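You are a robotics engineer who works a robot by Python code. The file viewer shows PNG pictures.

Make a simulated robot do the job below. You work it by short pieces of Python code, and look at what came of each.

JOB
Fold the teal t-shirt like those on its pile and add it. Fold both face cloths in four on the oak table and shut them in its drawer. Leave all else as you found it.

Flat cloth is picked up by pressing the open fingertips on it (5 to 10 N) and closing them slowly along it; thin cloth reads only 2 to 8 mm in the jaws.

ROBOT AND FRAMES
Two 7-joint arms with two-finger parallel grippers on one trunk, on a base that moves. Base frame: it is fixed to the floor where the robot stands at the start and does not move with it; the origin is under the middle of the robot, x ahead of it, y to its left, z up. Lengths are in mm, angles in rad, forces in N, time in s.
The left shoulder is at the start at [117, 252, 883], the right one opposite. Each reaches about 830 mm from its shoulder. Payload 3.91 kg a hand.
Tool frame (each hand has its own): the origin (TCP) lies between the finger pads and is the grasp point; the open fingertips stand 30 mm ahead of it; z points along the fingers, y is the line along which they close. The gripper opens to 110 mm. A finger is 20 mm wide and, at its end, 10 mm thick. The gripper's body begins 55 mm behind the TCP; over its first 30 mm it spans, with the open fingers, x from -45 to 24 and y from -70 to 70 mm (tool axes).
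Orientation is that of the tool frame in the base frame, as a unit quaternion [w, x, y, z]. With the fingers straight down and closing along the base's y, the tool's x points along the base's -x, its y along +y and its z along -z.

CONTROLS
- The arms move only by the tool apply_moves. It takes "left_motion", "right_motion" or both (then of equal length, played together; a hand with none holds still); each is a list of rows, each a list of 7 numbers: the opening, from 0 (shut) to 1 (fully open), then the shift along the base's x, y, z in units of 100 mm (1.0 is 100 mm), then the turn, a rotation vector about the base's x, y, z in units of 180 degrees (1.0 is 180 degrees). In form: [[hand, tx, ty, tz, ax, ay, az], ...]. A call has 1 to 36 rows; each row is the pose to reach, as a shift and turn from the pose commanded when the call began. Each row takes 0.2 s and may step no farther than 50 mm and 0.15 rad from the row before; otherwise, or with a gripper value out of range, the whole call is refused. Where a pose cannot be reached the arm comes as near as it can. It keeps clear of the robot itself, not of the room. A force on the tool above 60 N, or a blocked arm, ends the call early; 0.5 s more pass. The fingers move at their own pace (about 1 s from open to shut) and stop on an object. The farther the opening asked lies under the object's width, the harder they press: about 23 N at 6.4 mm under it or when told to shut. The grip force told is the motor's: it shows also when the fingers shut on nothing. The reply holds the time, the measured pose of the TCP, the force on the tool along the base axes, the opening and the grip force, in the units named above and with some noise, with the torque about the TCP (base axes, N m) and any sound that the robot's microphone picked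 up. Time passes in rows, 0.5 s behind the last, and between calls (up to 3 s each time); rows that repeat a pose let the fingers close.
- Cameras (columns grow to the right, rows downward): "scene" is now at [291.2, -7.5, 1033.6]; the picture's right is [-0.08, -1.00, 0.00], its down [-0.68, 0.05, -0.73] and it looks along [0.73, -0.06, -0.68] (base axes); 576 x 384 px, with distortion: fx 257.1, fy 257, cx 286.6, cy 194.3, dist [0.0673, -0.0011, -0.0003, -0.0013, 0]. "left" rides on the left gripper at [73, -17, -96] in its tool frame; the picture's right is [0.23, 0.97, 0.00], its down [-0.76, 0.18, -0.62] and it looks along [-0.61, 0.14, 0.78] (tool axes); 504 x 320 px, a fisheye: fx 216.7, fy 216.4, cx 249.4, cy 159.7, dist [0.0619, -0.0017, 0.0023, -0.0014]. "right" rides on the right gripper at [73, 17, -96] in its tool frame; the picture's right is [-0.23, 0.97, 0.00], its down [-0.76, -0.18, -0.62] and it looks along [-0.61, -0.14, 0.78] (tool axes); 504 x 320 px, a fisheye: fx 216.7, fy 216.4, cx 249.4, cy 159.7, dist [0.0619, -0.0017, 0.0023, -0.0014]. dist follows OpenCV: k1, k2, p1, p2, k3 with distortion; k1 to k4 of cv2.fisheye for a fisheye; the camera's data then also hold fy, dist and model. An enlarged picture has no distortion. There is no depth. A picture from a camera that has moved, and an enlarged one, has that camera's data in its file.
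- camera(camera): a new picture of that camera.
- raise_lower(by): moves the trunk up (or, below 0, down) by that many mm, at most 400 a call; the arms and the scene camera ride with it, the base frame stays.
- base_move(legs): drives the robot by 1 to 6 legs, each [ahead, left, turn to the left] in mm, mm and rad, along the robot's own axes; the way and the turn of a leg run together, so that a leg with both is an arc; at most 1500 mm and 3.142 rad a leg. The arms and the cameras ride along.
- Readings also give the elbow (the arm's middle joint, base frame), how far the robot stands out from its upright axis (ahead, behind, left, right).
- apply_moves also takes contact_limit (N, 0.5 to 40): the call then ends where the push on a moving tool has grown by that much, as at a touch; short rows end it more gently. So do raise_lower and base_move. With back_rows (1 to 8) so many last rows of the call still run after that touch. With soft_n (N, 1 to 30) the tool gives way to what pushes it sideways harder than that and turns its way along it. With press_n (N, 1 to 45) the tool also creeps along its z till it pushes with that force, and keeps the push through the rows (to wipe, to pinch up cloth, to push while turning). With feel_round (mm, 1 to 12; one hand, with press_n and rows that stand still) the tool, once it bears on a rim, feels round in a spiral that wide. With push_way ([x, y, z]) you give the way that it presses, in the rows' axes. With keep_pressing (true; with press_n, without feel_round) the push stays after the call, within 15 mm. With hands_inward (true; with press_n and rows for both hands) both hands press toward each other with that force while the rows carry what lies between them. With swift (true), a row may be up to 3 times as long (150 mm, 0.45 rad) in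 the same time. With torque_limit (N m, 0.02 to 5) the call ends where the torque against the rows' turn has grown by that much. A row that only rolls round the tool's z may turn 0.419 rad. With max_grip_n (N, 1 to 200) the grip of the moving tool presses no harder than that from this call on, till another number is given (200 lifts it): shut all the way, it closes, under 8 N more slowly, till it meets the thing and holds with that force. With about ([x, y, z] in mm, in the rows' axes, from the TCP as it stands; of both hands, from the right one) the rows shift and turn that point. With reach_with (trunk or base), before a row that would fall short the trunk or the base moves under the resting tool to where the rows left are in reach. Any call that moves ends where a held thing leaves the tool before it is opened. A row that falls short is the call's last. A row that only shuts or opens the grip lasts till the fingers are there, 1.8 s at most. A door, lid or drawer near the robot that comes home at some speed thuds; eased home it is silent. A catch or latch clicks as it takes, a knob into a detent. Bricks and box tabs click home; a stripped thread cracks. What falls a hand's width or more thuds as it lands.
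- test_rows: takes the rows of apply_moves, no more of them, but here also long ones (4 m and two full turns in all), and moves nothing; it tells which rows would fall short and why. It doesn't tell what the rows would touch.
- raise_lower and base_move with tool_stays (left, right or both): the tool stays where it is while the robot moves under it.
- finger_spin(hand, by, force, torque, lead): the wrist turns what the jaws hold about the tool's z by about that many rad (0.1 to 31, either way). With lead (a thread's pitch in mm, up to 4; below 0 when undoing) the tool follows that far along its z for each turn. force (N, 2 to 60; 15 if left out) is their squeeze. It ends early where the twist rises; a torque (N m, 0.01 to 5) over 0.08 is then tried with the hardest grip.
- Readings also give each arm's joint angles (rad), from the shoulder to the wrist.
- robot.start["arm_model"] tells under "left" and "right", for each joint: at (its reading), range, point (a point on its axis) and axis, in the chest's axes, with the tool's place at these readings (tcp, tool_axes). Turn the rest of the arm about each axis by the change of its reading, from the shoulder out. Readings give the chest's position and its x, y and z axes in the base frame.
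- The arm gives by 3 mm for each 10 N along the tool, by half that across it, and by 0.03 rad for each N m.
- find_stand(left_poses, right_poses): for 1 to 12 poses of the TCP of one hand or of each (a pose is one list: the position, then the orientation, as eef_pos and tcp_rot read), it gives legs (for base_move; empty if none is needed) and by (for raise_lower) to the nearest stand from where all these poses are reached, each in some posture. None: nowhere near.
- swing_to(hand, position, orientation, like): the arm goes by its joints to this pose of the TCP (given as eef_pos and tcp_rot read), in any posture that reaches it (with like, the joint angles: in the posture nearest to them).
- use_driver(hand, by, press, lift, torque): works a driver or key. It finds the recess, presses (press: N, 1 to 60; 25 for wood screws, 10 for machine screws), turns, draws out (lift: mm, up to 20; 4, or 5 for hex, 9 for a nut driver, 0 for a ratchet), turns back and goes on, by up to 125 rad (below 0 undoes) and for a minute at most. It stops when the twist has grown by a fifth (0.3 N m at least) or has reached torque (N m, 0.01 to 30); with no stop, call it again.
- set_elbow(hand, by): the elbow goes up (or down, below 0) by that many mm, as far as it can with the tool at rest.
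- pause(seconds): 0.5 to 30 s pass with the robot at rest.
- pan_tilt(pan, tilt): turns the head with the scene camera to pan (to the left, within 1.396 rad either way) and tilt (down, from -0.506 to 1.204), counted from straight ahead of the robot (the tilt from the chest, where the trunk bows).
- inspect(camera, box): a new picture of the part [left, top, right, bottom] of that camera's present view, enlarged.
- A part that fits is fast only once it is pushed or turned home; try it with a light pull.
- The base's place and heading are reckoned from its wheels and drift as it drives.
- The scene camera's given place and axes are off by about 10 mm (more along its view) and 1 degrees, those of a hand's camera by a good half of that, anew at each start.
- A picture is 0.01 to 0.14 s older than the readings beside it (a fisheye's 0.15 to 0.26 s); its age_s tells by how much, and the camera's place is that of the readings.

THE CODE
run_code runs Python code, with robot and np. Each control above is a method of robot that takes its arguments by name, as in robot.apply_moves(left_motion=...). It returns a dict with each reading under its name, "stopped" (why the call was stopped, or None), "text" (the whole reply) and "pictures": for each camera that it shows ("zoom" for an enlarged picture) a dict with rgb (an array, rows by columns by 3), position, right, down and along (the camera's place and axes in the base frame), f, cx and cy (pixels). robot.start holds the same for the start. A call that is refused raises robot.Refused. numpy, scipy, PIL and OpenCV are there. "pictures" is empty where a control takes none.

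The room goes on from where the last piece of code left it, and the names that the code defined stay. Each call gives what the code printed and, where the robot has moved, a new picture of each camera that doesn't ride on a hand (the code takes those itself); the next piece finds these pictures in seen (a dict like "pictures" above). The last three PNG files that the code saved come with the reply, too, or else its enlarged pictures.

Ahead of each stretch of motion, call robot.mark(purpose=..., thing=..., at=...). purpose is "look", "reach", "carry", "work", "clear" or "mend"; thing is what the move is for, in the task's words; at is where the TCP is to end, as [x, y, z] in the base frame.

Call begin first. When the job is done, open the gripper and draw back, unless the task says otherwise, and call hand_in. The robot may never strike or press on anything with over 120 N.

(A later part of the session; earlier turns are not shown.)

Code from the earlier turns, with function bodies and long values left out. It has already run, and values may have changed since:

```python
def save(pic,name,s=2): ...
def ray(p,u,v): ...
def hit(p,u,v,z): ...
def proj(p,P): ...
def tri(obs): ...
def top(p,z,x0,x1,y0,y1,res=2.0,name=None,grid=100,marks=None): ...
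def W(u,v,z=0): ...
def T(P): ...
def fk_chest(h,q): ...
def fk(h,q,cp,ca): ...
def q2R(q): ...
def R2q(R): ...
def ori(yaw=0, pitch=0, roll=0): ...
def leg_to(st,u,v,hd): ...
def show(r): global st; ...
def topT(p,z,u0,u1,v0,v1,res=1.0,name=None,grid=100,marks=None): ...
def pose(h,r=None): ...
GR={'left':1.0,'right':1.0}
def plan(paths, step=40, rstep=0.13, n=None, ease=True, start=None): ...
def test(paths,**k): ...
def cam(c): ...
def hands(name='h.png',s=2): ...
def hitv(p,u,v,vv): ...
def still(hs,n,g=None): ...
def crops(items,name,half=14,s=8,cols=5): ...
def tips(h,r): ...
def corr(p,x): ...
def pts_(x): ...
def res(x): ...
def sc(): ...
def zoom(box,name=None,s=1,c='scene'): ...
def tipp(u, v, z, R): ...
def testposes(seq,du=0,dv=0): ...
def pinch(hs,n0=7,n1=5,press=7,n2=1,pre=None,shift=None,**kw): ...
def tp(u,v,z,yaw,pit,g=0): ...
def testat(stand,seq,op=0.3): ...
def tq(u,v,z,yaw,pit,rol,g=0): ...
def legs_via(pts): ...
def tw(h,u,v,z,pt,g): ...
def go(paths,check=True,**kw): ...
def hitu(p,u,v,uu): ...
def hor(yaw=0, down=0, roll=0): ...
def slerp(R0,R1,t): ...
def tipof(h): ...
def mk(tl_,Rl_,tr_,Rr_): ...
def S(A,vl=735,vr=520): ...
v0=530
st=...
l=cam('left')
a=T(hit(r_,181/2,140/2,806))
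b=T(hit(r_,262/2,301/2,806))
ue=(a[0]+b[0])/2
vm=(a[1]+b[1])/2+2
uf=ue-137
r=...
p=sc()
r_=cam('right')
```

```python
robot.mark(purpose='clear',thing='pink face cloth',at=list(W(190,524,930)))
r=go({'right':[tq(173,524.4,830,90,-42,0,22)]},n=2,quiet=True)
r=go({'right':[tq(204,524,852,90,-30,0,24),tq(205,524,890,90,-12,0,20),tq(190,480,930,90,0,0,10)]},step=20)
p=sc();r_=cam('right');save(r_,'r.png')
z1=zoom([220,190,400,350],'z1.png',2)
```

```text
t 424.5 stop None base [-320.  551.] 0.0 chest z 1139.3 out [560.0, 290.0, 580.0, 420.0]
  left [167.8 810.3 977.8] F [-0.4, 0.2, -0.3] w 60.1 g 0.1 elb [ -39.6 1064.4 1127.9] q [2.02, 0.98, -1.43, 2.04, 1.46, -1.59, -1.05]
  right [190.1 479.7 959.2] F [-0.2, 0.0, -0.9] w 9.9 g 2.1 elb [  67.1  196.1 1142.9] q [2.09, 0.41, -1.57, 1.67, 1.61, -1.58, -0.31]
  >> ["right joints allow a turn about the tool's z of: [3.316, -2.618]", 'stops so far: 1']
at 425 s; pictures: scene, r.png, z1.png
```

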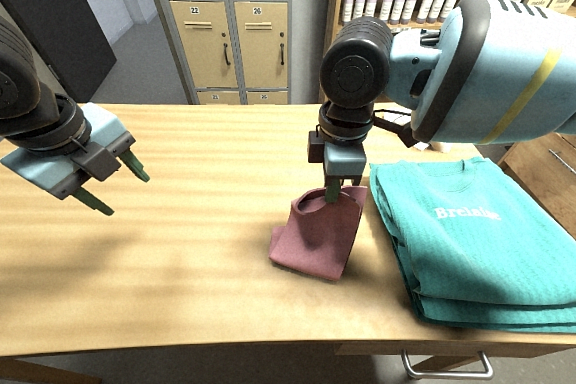

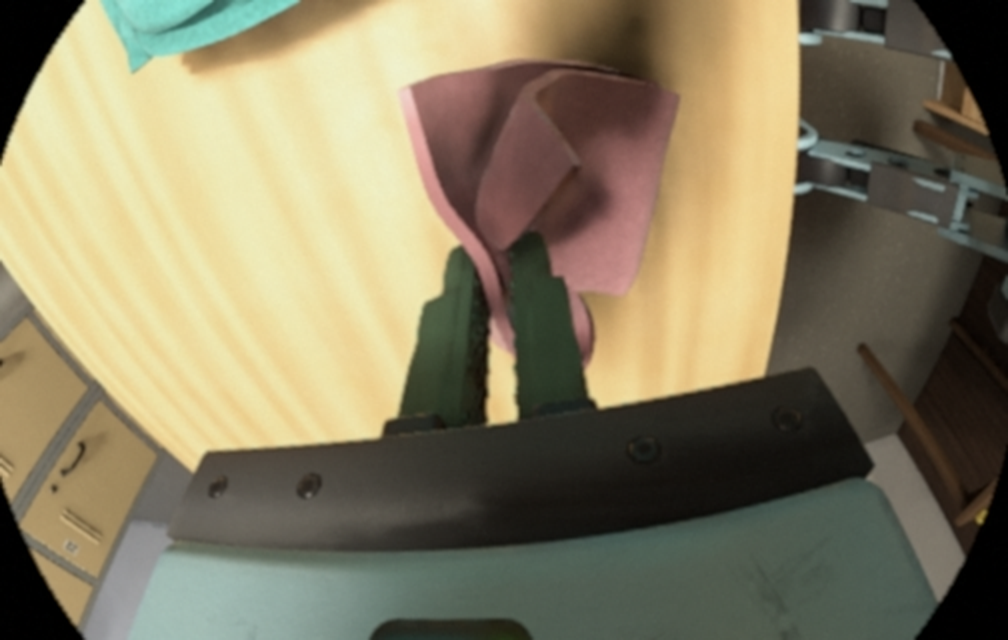

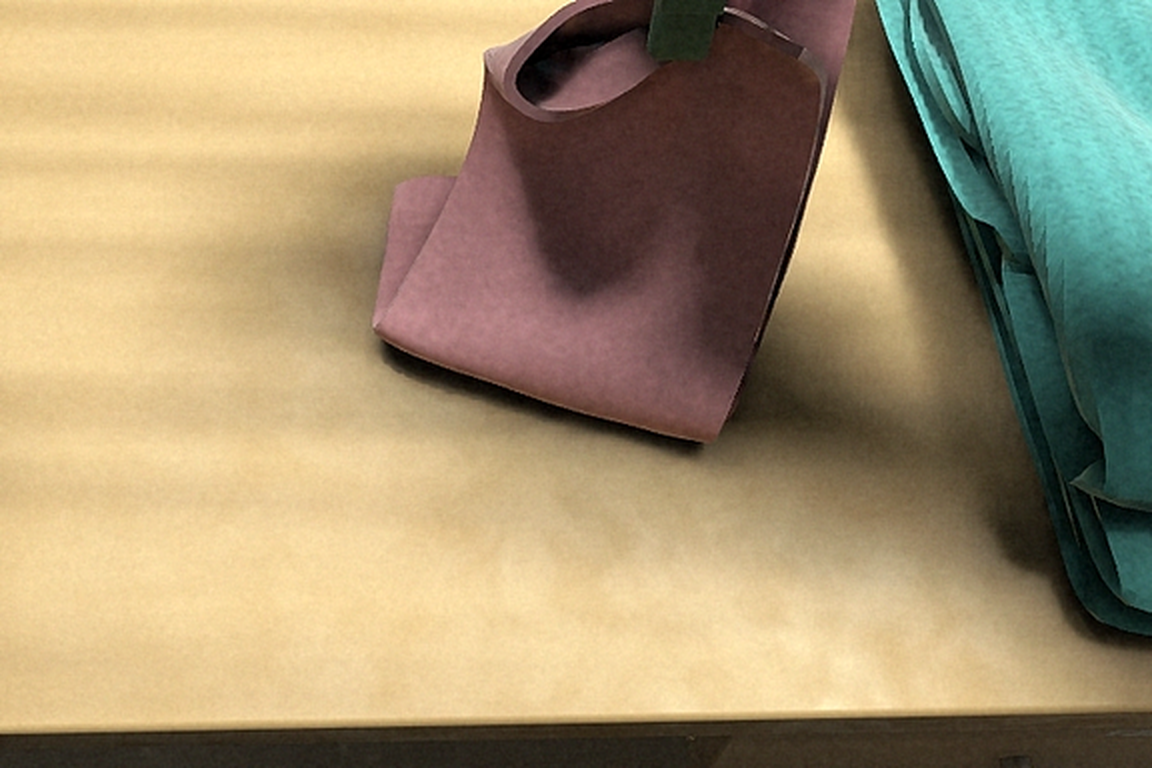

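```python
print([T(hit(z1,a/2,b/2,808)) for a,b in [(398,183),(375,330),(715,440)]])
robot.mark(purpose='mend',thing='pink face cloth',at=list(W(5,525,935)))
r=robot.apply_moves(right_motion=[[0,0,0,0,0,0,0]]);GR['right']=0.;show(r)
r=go({'right':[tq(110,515,935,90,0,0),tq(50,525,918,90,3,0),tq(0,526,903,90,4,0)]},step=22)
p=sc();r_=cam('right');save(r_,'r.png');l=cam('left');save(l,'l.png')
```

```text
[array([205.3, 585.3, 808. ]), array([135.3, 591.8, 808. ]), array([ 90.6, 461.4, 808. ])]
t 425.7 stop None base [-320.   551.1] 0.0 chest z 1139.3 out [560.0, 290.0, 580.0, 420.0]
  left [167.9 810.5 977.7] F [-0.7, 0.3, -0.1] w 60.1 g 0.0 elb [ -39.3 1063.4 1127.9] q [2.02, 0.97, -1.43, 2.04, 1.46, -1.59, -1.05]
  right [190.3 480.9 958.9] F [-0.2, -0.4, -0.6] w 6.6 g 19.3 elb [  66.7  197.2 1143. ] q [2.09, 0.41, -1.57, 1.66, 1.61, -1.58, -0.31]
  >> ["right joints allow a turn about the tool's z of: [3.316, -2.618]", 'stops so far: 1']
t 428.6 stop None base [-320.   551.1] 0.0 chest z 1140.6 out [530.0, 290.0, 580.0, 390.0]
  left [167.9 810.6 977.6] F [-0.4, 0.5, -0.2] w 60.1 g 0.2 elb [ -40.6 1064.1 1128.8] q [2.02, 0.97, -1.43, 2.04, 1.46, -1.59, -1.05]
  right [ -2.4 525.5 933.2] F [-0.2, -0.6, -0.6] w 6.6 g 18.9 elb [  75.5  231.3 1137. ] q [2.07, 0.3, -1.62, 2.27, 1.5, -1.56, 0.39]
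  >> ["right joints allow a turn about the tool's z of: [2.618, -3.316]", 'stops so far: 1']
at 429 s; pictures: scene, r.png, l.png
```

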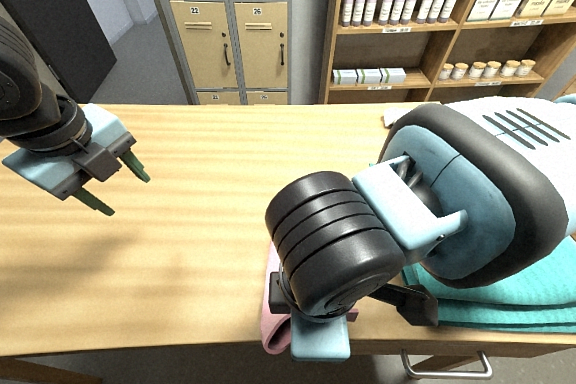

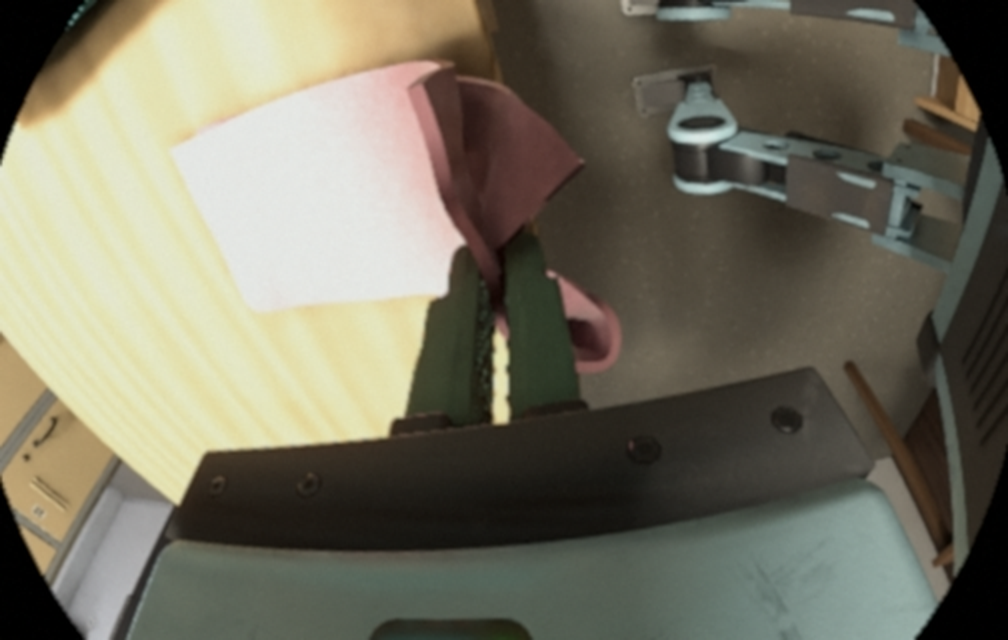

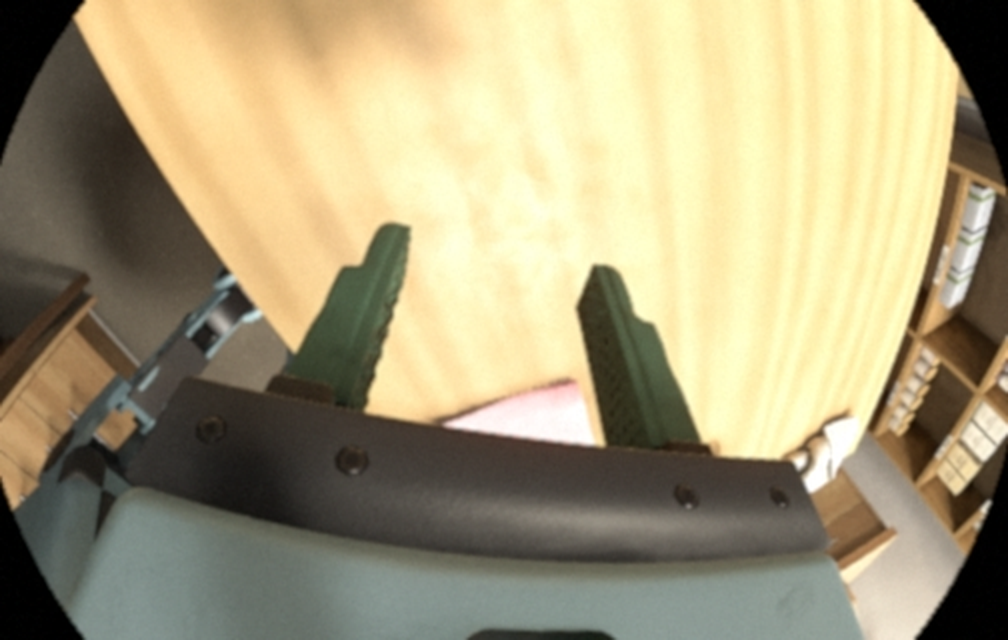

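```python
robot.mark(purpose='work',thing='pink face cloth',at=list(W(195,524,855)))
r=go({'right':[tq(uf+5,vm,917,90,-8,0),tq(uf+60,vm,884,90,-24,0),tq(ue-44,vm,848,90,-38,0),tq(ue-28,vm,830,90,-42,0)]},step=20,quiet=True)
r=go({'right':[tq(ue-26,vm,838,90,-40,0,50)]},n=3,ease=False)
p=sc();r_=cam('right');save(r_,'r.png')
z1=zoom([220,190,400,350],'z1.png',2)
```

```text
t 433.2 stop None base [-320.   551.1] 0.0 chest z 1138.9 out [700.0, 290.0, 580.0, 310.0]
  left [167.8 810.5 977.7] F [-0.2, 0.4, -0.4] w 60.1 g 0.0 elb [ -39.6 1064.3 1128. ] q [2.02, 0.97, -1.43, 2.04, 1.46, -1.6, -1.05]
  right [196.9 524.1 861. ] F [-0.4, -0.5, -0.1] w 50.2 g 0.1 elb [  73.3  346.7 1060. ] q [1.84, -0.05, -1.58, 0.67, 1.91, -1.93, -0.8]
  >> ["right joints allow a turn about the tool's z of: [3.84, -2.094]", 'stops so far: 1']
at 434 s; pictures: scene, r.png, z1.png
```

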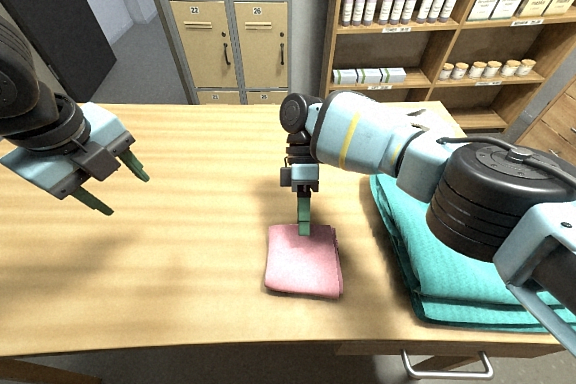

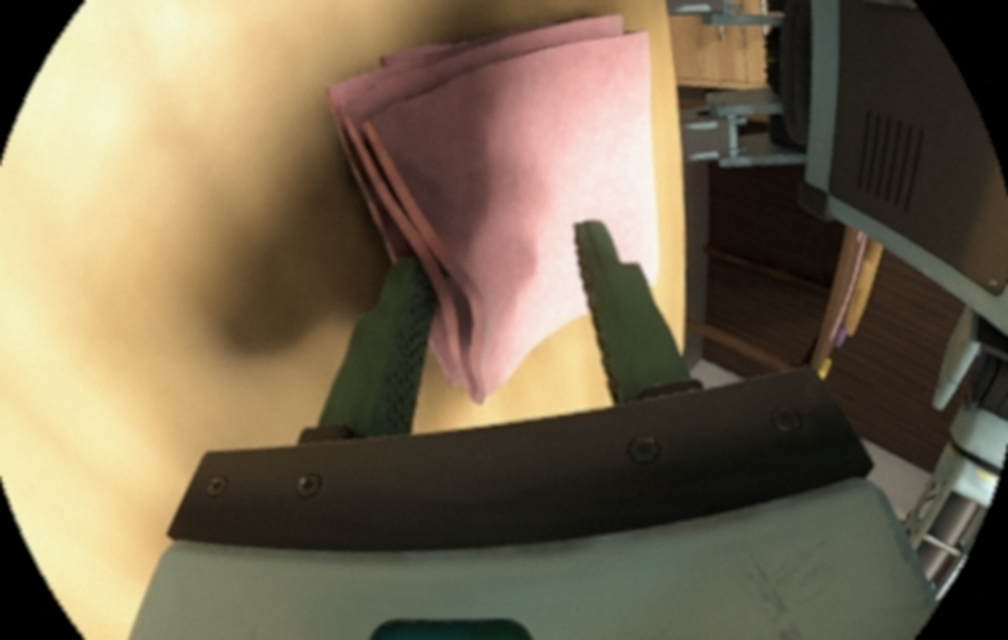

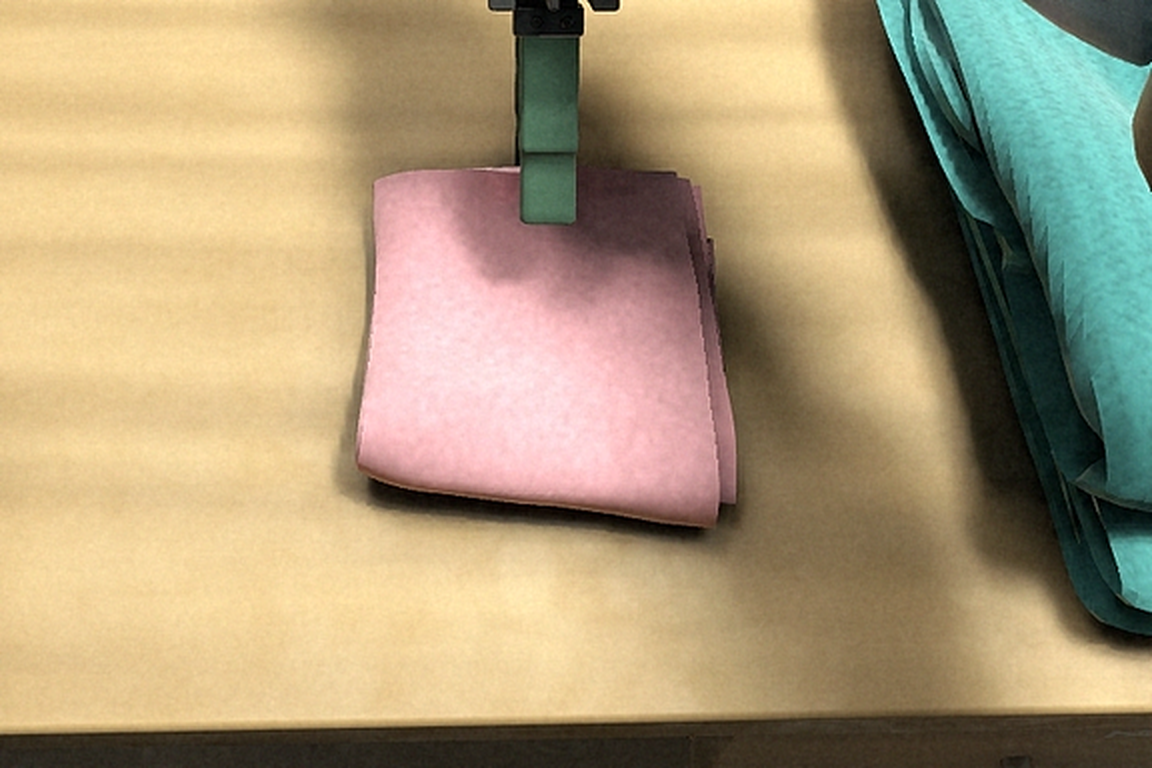

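```python
robot.mark(purpose='clear',thing='pink face cloth',at=list(W(190,330,1030)))
r=go({'right':[tq(200,vm,842,90,-33,0,50),tq(212,vm-3,885,90,-15,0,50),tq(190,430,960,75,5,0,46),tq(190,290,1000,60,25,0,40)]},step=30)
p=sc()
z1=zoom([230,190,390,320],'z1.png',2)
z2=zoom([365,85,475,165],'z2.png',2)
topT(z1,812,20,240,420,640,0.4,'t.png',50)
```

```text
t 437.0 stop None base [-320.   551.1] 0.0 chest z 1139.7 out [540.0, 290.0, 580.0, 590.0]
  left [167.8 810.6 977.7] F [-0.4, 0.3, 0.0] w 60.1 g 0.1 elb [ -39.4 1064.3 1129. ] q [2.02, 0.98, -1.43, 2.04, 1.46, -1.59, -1.05]
  right [ 177.9  290.  1027.2] F [0.0, 0.2, -0.7] w 41.1 g 0.0 elb [ -62.7   27.1 1169. ] q [2.25, 1.05, -1.58, 2.16, 1.36, -1.45, 0.07]
  >> ["right joints allow a turn about the tool's z of: [2.967, -2.967]", 'stops so far: 1']
at 437 s; pictures: scene, z1.png, z2.png, t.png
```

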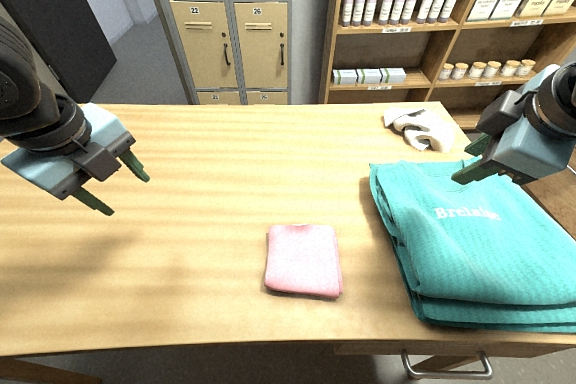

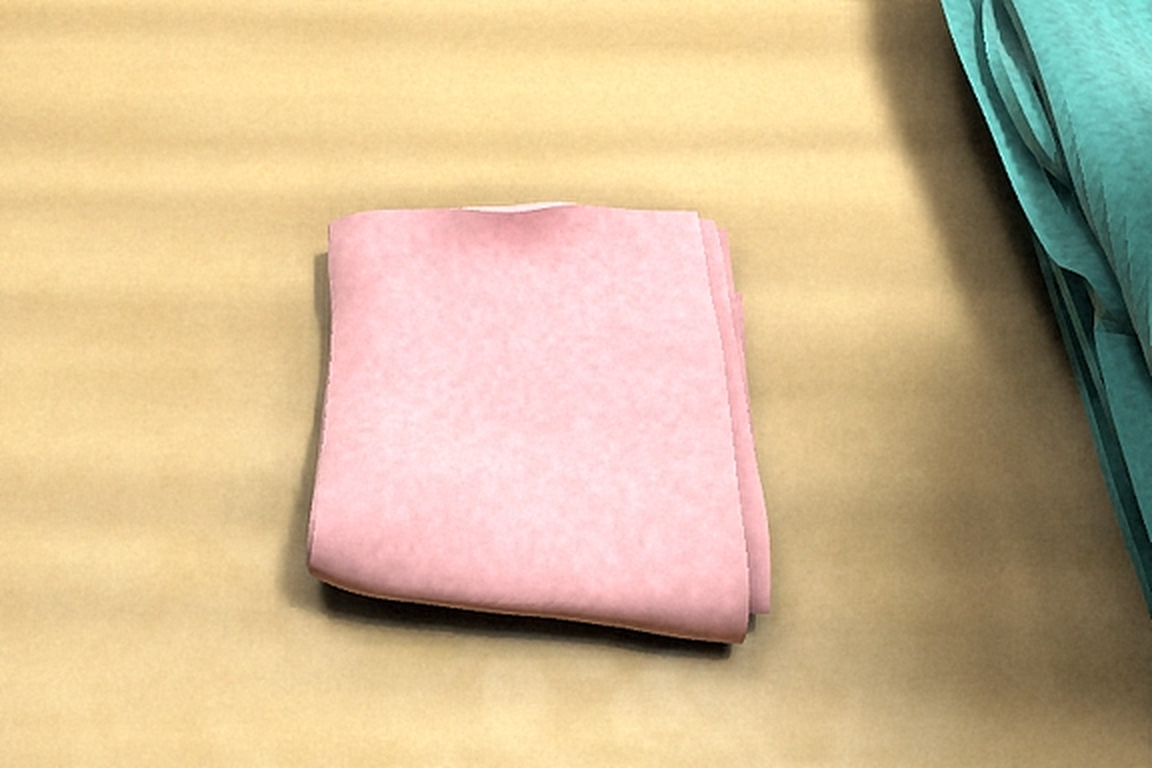

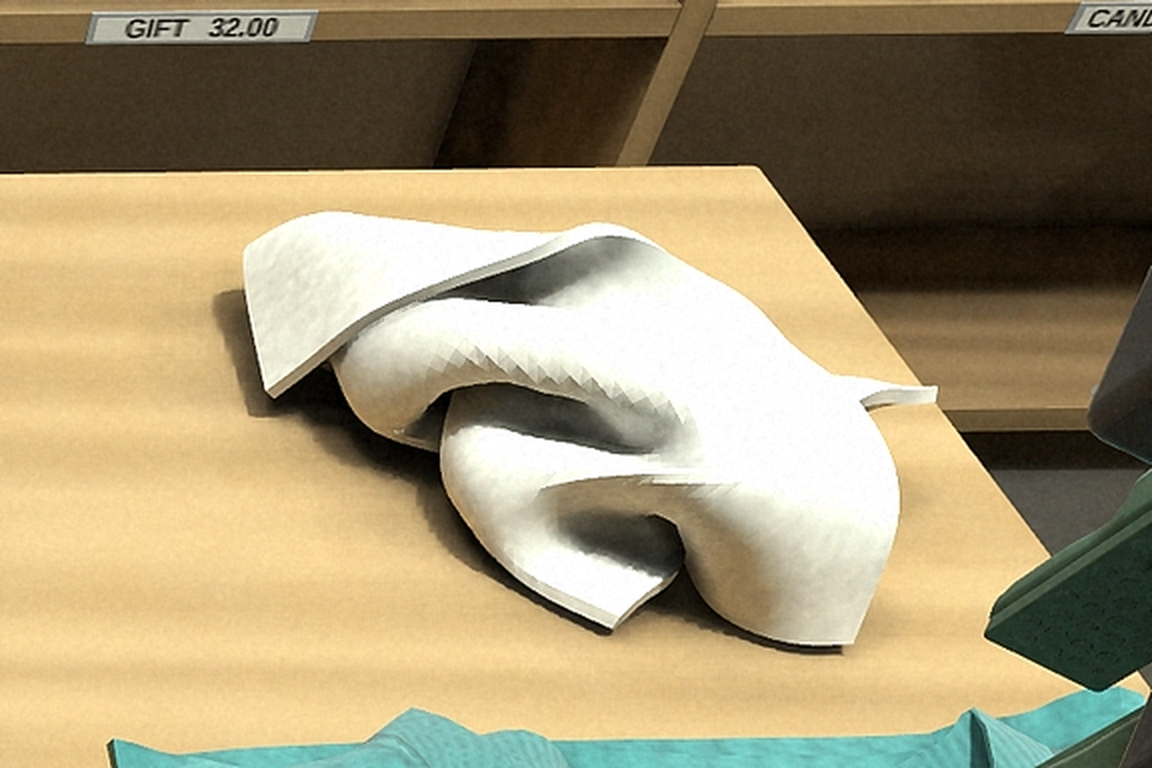

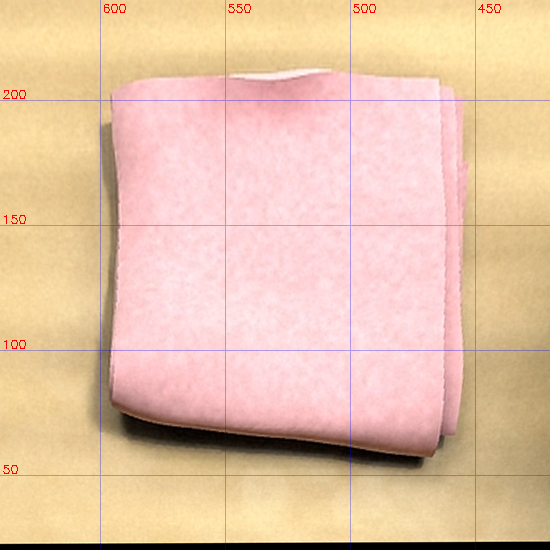

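```python
robot.mark(purpose='reach',thing='white face cloth',at=list(W(470,176,835)))
r=robot.base_move(legs=[leg_to(st,-185,345,0)]);st=r;show(r)
p=sc();save(p,'s.png');r_=cam('right');save(r_,'r.png')
```

```text
t 439.5 stop None base [-177.8  345. ] 0.003 chest z 1140.0 out [540.0, 290.0, 580.0, 590.0]
  left [303.1 605.  977.8] F [-0.3, 0.6, -0.2] w 60.1 g 0.0 elb [  96.   856.6 1129. ] q [2.02, 0.97, -1.43, 2.04, 1.46, -1.59, -1.05]
  right [ 313.6   84.5 1027.7] F [-0.1, 0.2, -0.4] w 41.1 g 0.1 elb [  73.5 -179.2 1168.7] q [2.25, 1.05, -1.58, 2.16, 1.36, -1.45, 0.07]
  >> ['stops so far: 1']
at 439 s; pictures: scene, s.png, r.png
```

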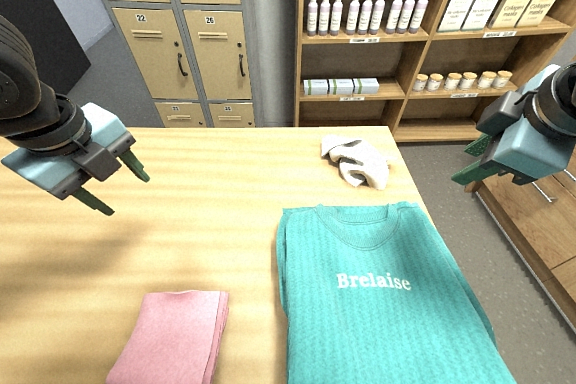

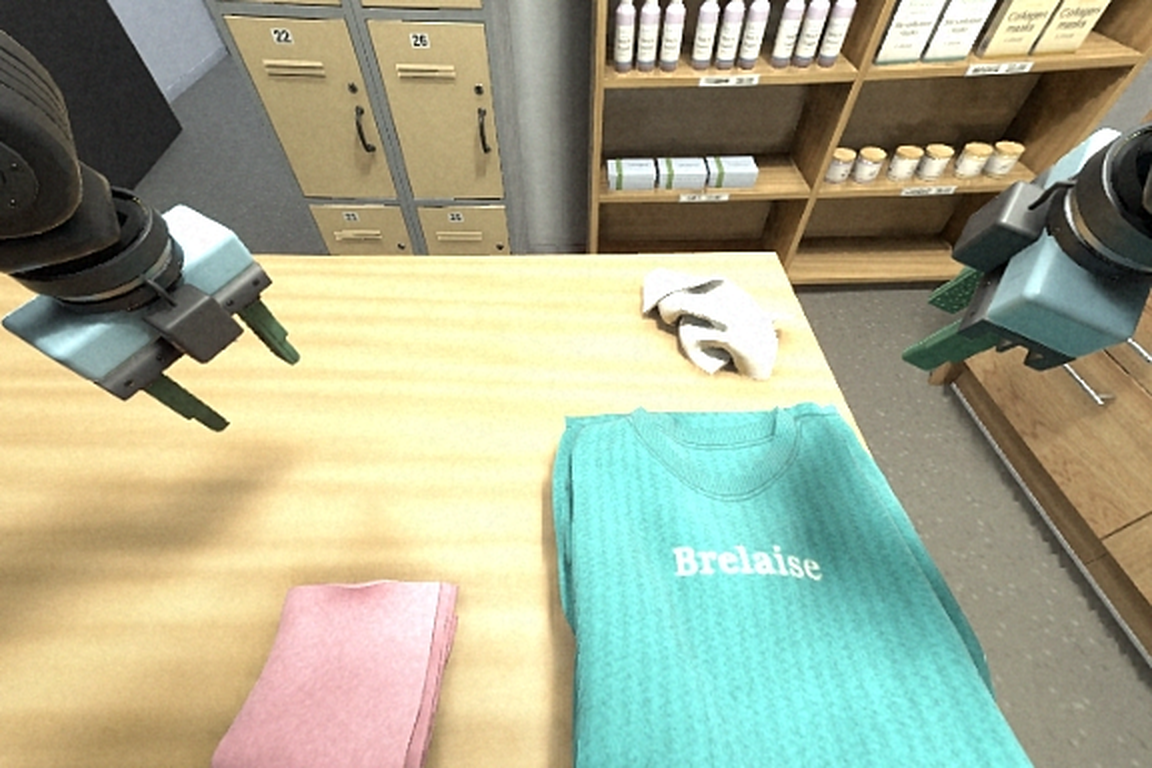

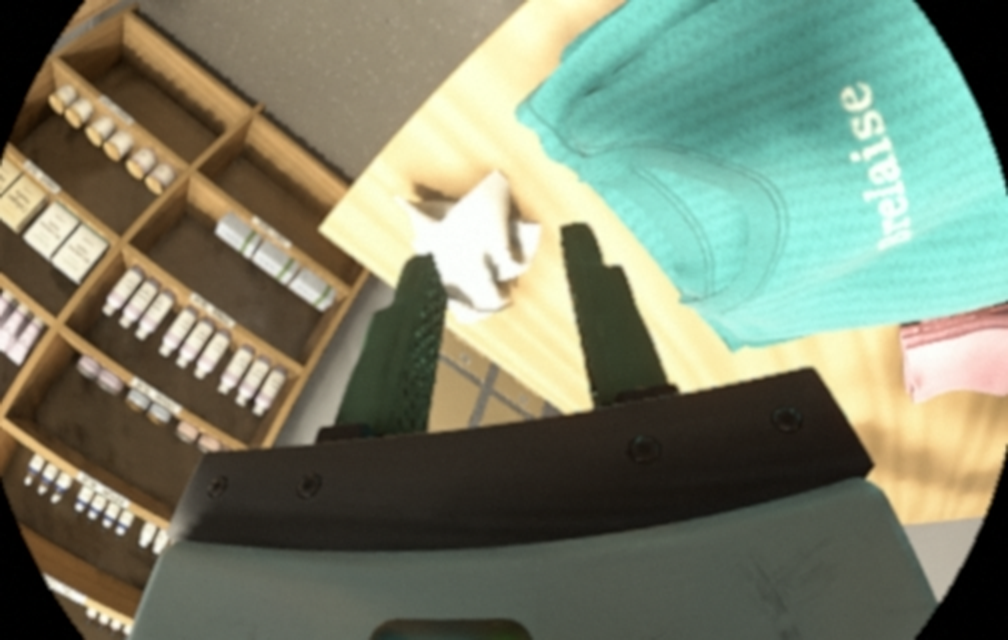

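```python
z1=zoom([305,125,410,195],'z1.png',2)
z3=zoom([190,72,285,167],'z3.png',2,'right')
topT(z1,805,420,680,20,300,0.3,'t.png',50)
```

```text
at 439 s; pictures: z1.png, z3.png, t.png
```

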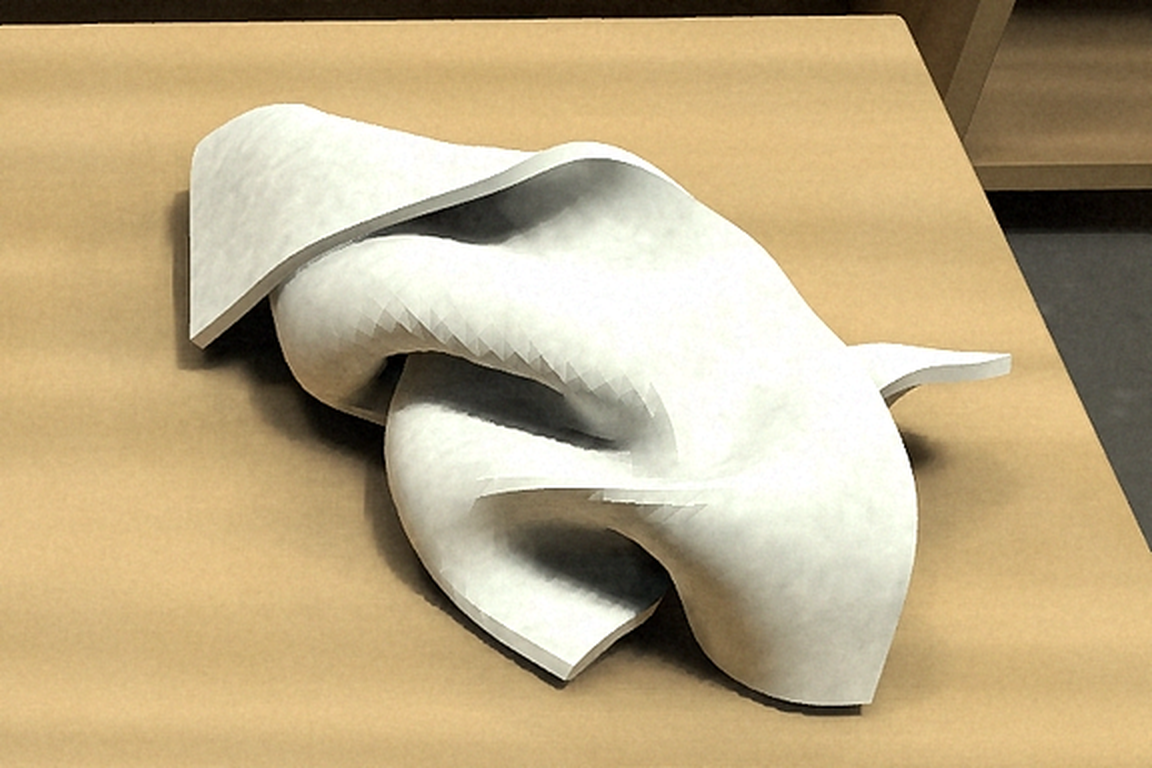

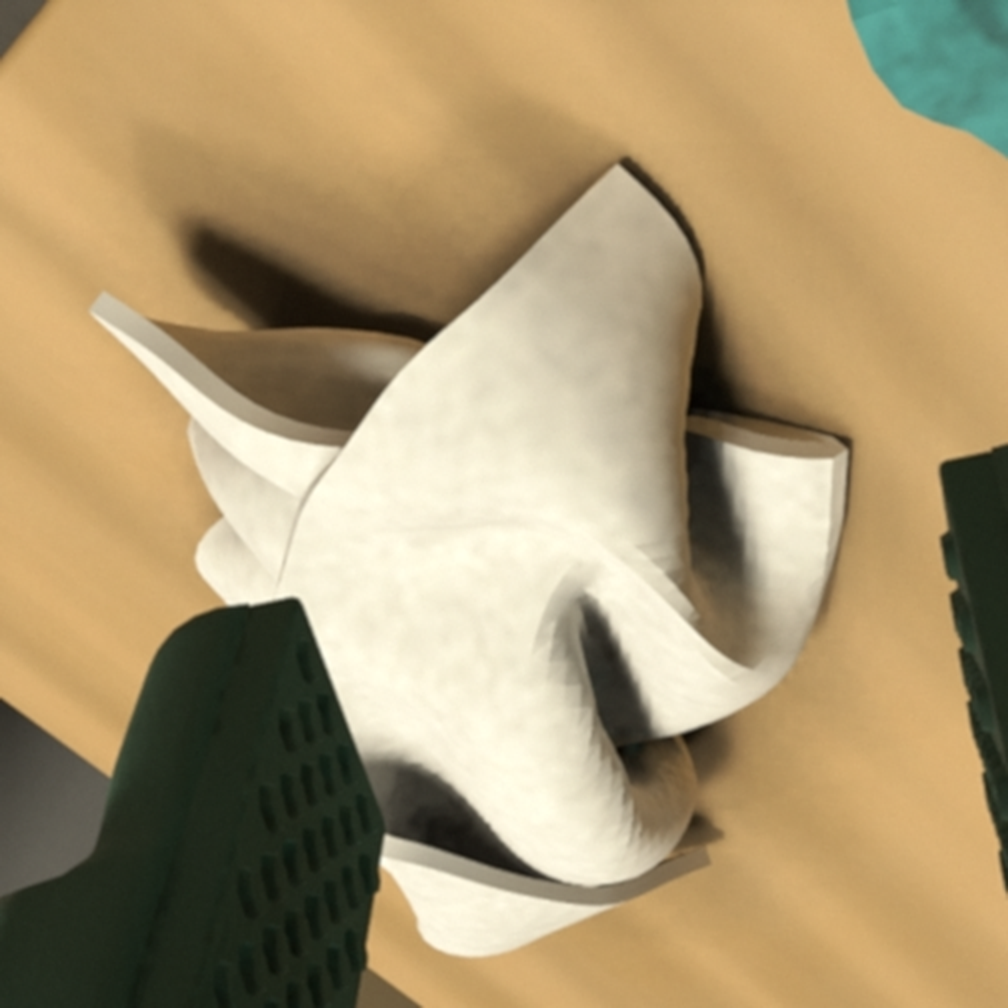

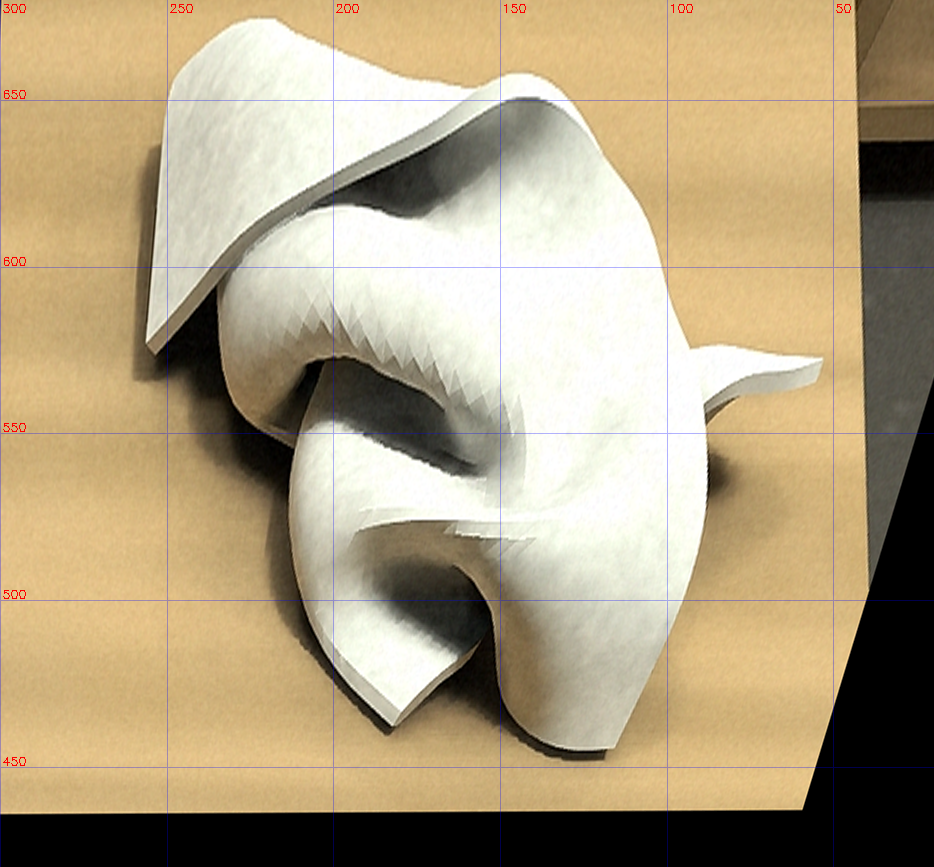

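```python
def epi(pa,uv,pb,poly,z0=795,z1_=900):
    poly=np.array(poly,float);best=None
    for z in np.arange(z0,z1_,0.5):
        X=hit(pa,uv[0],uv[1],z);q=proj(pb,X)[0]
        d=min(np.linalg.norm(q-(a+np.clip((q-a)@(b-a)/((b-a)@(b-a)),0,1)*(b-a))) for a,b in zip(poly[:-1],poly[1:]))
        if best is None or d<best[0]: best=(d,T(X))
    return best
X,e=tri([(z1,872/2,703/2),(z3,620/2,163/2)]);print('W3',T(X),e)
X,e=tri([(z1,568/2,680/2),(z3,850/2,440/2)]);print('W2',T(X),e)
X,e=tri([(z1,1010/2,357/2),(z3,92/2,310/2)]);print('W4',T(X),e)
X,e=tri([(z1,203/2,347/2),(z3,705/2,848/2)]);print('W1',T(X),e)
pol=np.array([(620,163),(520,258),(425,345),(385,392),(340,455),(300,510),(280,585)])/2
for uv in [(885,665),(900,615),(912,555),(916,500),(905,445)]: print(uv,epi(z1,np.array(uv)/2,z3,pol))
pol=np.array([(620,163),(660,205),(690,245),(700,290),(692,370),(686,440)])/2
for uv in [(820,704),(770,695),(725,670),(695,635)]: print(uv,epi(z1,np.array(uv)/2,z3,pol))
pol=np.array([(92,310),(150,375),(200,420),(270,470),(320,490)])/2
for uv in [(960,350),(900,344),(850,347)]: print('W4b',uv,epi(z1,np.array(uv)/2,z3,pol))
pol=np.array([(105,293),(160,335),(220,390),(280,420),(345,432)])/2
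for uv in [(960,381),(920,384),(890,402)]: print('W4a',uv,epi(z1,np.array(uv)/2,z3,pol))
```

```text
W3 [451.9 117.6 809.4] [array([-0.1, -0.7]), array([ 0.7, -0.7])]
W2 [458.4 182.8 808.3] [array([0.1, 1.1]), array([-0.8,  1.1])]
W4 [531.8  75.3 839.8] [array([ 0.1, -1. ]), array([ 1.1, -1. ])]
W1 [563.3 255.1 814. ] [array([-0. ,  0.3]), array([-0.1,  0.2])]
(885, 665) (np.float64(0.06335908900791937), array([455.4, 116.2, 817.5]))
(900, 615) (np.float64(0.16001565863890607), array([460.9, 114.5, 827.5]))
(912, 555) (np.float64(0.4799197341620183), array([468.7, 113. , 838. ]))
(916, 500) (np.float64(0.010977191214722013), array([477.9, 112.1, 845.5]))
(905, 445) (np.float64(0.3147735928699768), array([488.8, 113.5, 851.5]))
(820, 704) (np.float64(0.037095318595183065), array([460.1, 124.4, 799.5]))
(770, 695) (np.float64(0.25235340299870146), array([456.4, 138.2, 806.5]))
(725, 670) (np.float64(0.4064237410841352), array([462.9, 147. , 807.5]))
(695, 635) (np.float64(0.2942504832348517), array([468.9, 153.7, 812.5]))
W4b (960, 350) (np.float64(0.03384025688361336), array([548.3,  78.6, 827. ]))
W4b (900, 344) (np.float64(0.0012819680064383328), array([556.7,  89.1, 821.5]))
W4b (850, 347) (np.float64(0.057467606932512565), array([535.9, 110.7, 838.5]))
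W4a (960, 381) (np.float64(0.1168749285704829), array([502.8,  99.8, 857.5]))
W4a (920, 384) (np.float64(0.09885742125040345), array([509.7, 104.7, 850.5]))
W4a (890, 402) (np.float64(0.33063248624010283), array([506. , 111.7, 848.5]))
at 439 s; pictures: none, as the robot has not moved
```

```python
testposes({'right':[tq(470,181,880,0,5,0),tq(486,181,830,-5,2,0),tq(486,181,803,-5,2,0),tq(470,181,900,-5,10,0)]})
r=go({'right':[tq(430,150,935,20,12,0,38),tq(480,181,862,-5,3,0,36)]})
r_=cam('right');save(r_,'r.png');z3=zoom([190,50,310,170],'z3.png',2,'right')
```

```text
every row is in reach
t 442.4 stop None base [-177.6  344.5] 0.003 chest z 1139.2 out [700.0, 290.0, 580.0, 400.0]
  left [303.5 603.3 977.9] F [-0.4, 0.0, -0.4] w 60.1 g 0.0 elb [  95.8  856.6 1127.9] q [2.02, 0.97, -1.43, 2.04, 1.46, -1.6, -1.05]
  right [479.3 179.7 891.6] F [-0.2, -0.7, -0.3] w 35.2 g 0.1 elb [ 209.1   15.2 1103.9] q [1.97, 0.33, -1.58, 0.99, 1.5, -1.46, 0.75]
  >> ["right joints allow a turn about the tool's z of: [2.269, -3.665]", 'stops so far: 1']
at 442 s; pictures: scene, r.png, z3.png
```

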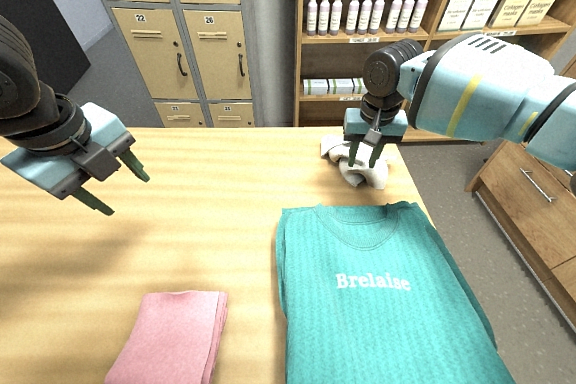

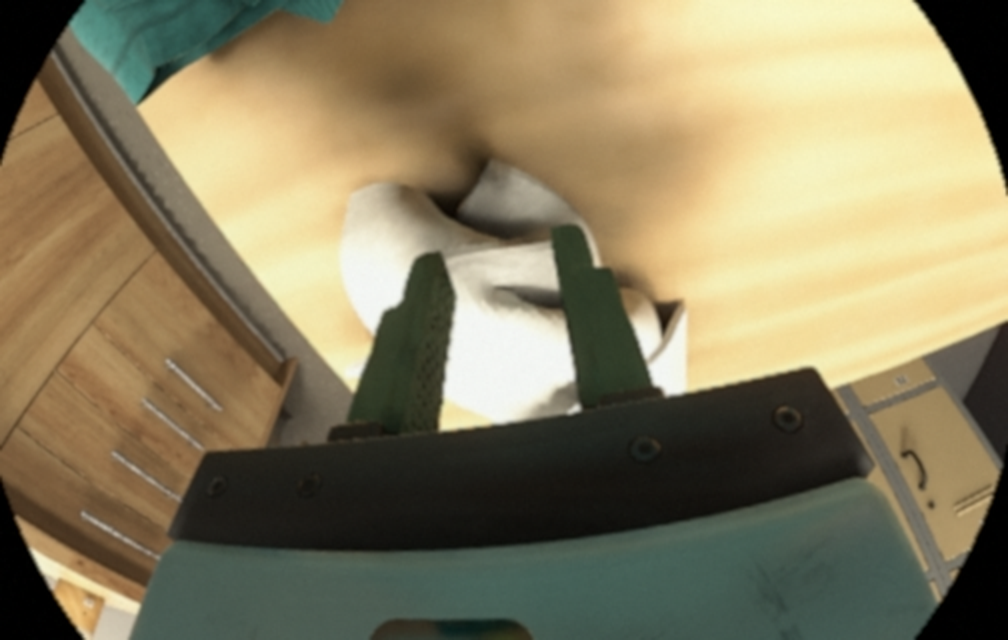

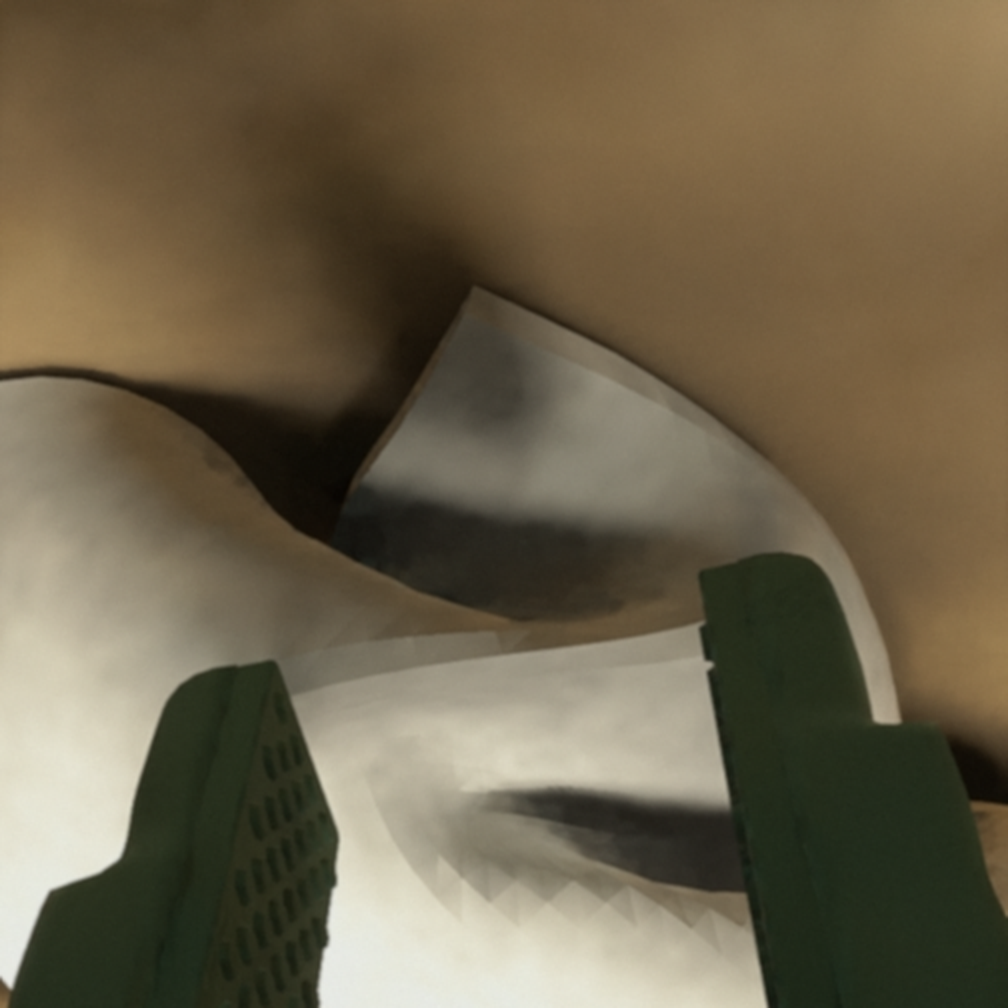

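```python
X,e=tri([(z1,568/2,680/2),(z3,473/2,287/2)]);print('W2',T(X),e)
for z in (806,812): print(z,[np.round(T(hit(z3,a/2,b/2,z))[:2]) for a,b in [(473,287),(410,400),(350,490),(338,540),(620,358),(760,455),(840,560)]])
pol=np.array([(473,287),(410,400),(350,490),(338,540)])/2
for uv in [(610,640),(640,622),(660,600)]: print('R',uv,epi(z1,np.array(uv)/2,z3,pol))
pol=np.array([(473,287),(620,358),(760,455),(840,560),(890,680)])/2
for uv in [(510,648),(450,598),(410,540)]: print('L',uv,epi(z1,np.array(uv)/2,z3,pol))
pol=np.array([(290,665),(400,640),(500,635),(600,640),(700,622)])/2
for uv in [(520,490),(580,488),(640,490)]: print('ridge',uv,epi(z1,np.array(uv)/2,z3,pol))
topT(z3,806,430,540,110,240,0.15,'t.png',10)
```

```text
W2 [469.1 180.2 797.9] [array([-2.8, -0.9]), array([-5.7, -0.6])]
806 [array([467., 182.]), array([476., 172.]), array([485., 161.]), array([490., 157.]), array([479., 195.]), array([495., 207.]), array([512., 214.])]
812 [array([465., 183.]), array([474., 173.]), array([482., 163.]), array([487., 159.]), array([477., 195.]), array([492., 207.]), array([508., 213.])]
R (610, 640) (np.float64(0.28790505050704346), array([483.8, 166.1, 795. ]))
R (640, 622) (np.float64(1.4966986178862882), array([489.5, 158.2, 795. ]))
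R (660, 600) (np.float64(8.021151754107123), array([493.2, 153.6, 798.5]))
L (510, 648) (np.float64(0.33536193524750413), array([478.8, 190.4, 797.5]))
L (450, 598) (np.float64(0.3698895274427896), array([492.2, 202.7, 800. ]))
L (410, 540) (np.float64(0.07358714587541106), array([505.1, 211.1, 806. ]))
ridge (520, 490) (np.float64(0.30821254577401874), array([502.1, 189.7, 825. ]))
ridge (580, 488) (np.float64(0.08224716487091209), array([493.4, 179.4, 834. ]))
ridge (640, 490) (np.float64(0.16274776609213196), array([486. , 168.9, 840.5]))
at 442 s; pictures: t.png
```

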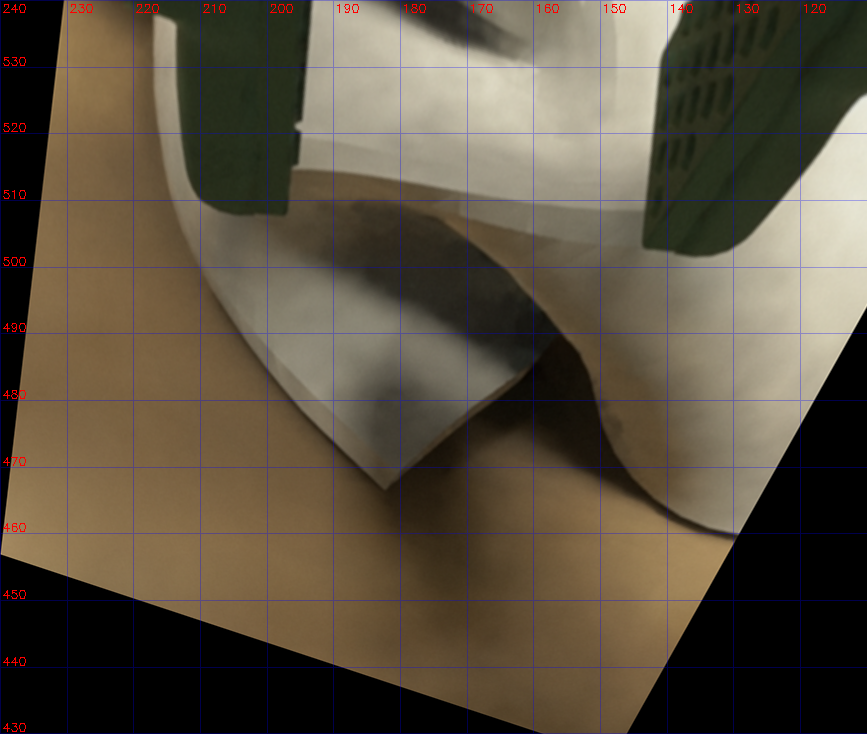

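```python
r=go({'right':[tq(470,182,828,-3,8,0,34),tq(474,182,814,-3,8,0,34),tq(493,182,812,-3,5,0,34)]},step=14)
r_=cam('right');save(r_,'r.png');z3=zoom([190,60,310,180],'z3.png',2,'right')
topT(z3,806,440,540,120,240,0.15,'t.png',10)
```

```text
t 444.6 stop None base [-177.6  344.5] 0.003 chest z 1139.7 out [710.0, 290.0, 580.0, 390.0]
  left [303.7 603.6 977.7] F [-0.3, 0.7, -0.1] w 60.1 g 0.1 elb [  96.   856.9 1129.1] q [2.02, 0.97, -1.43, 2.04, 1.46, -1.59, -1.05]
  right [490.  182.  841.9] F [-0.4, -0.6, 0.4] w 34.3 g 0.0 elb [ 209.5   28.8 1079.9] q [1.9, 0.29, -1.61, 0.9, 1.46, -1.34, 0.69]
  >> ["right joints allow a turn about the tool's z of: [2.269, -3.665]", 'stops so far: 1']
at 445 s; pictures: scene, r.png, z3.png, t.png
```

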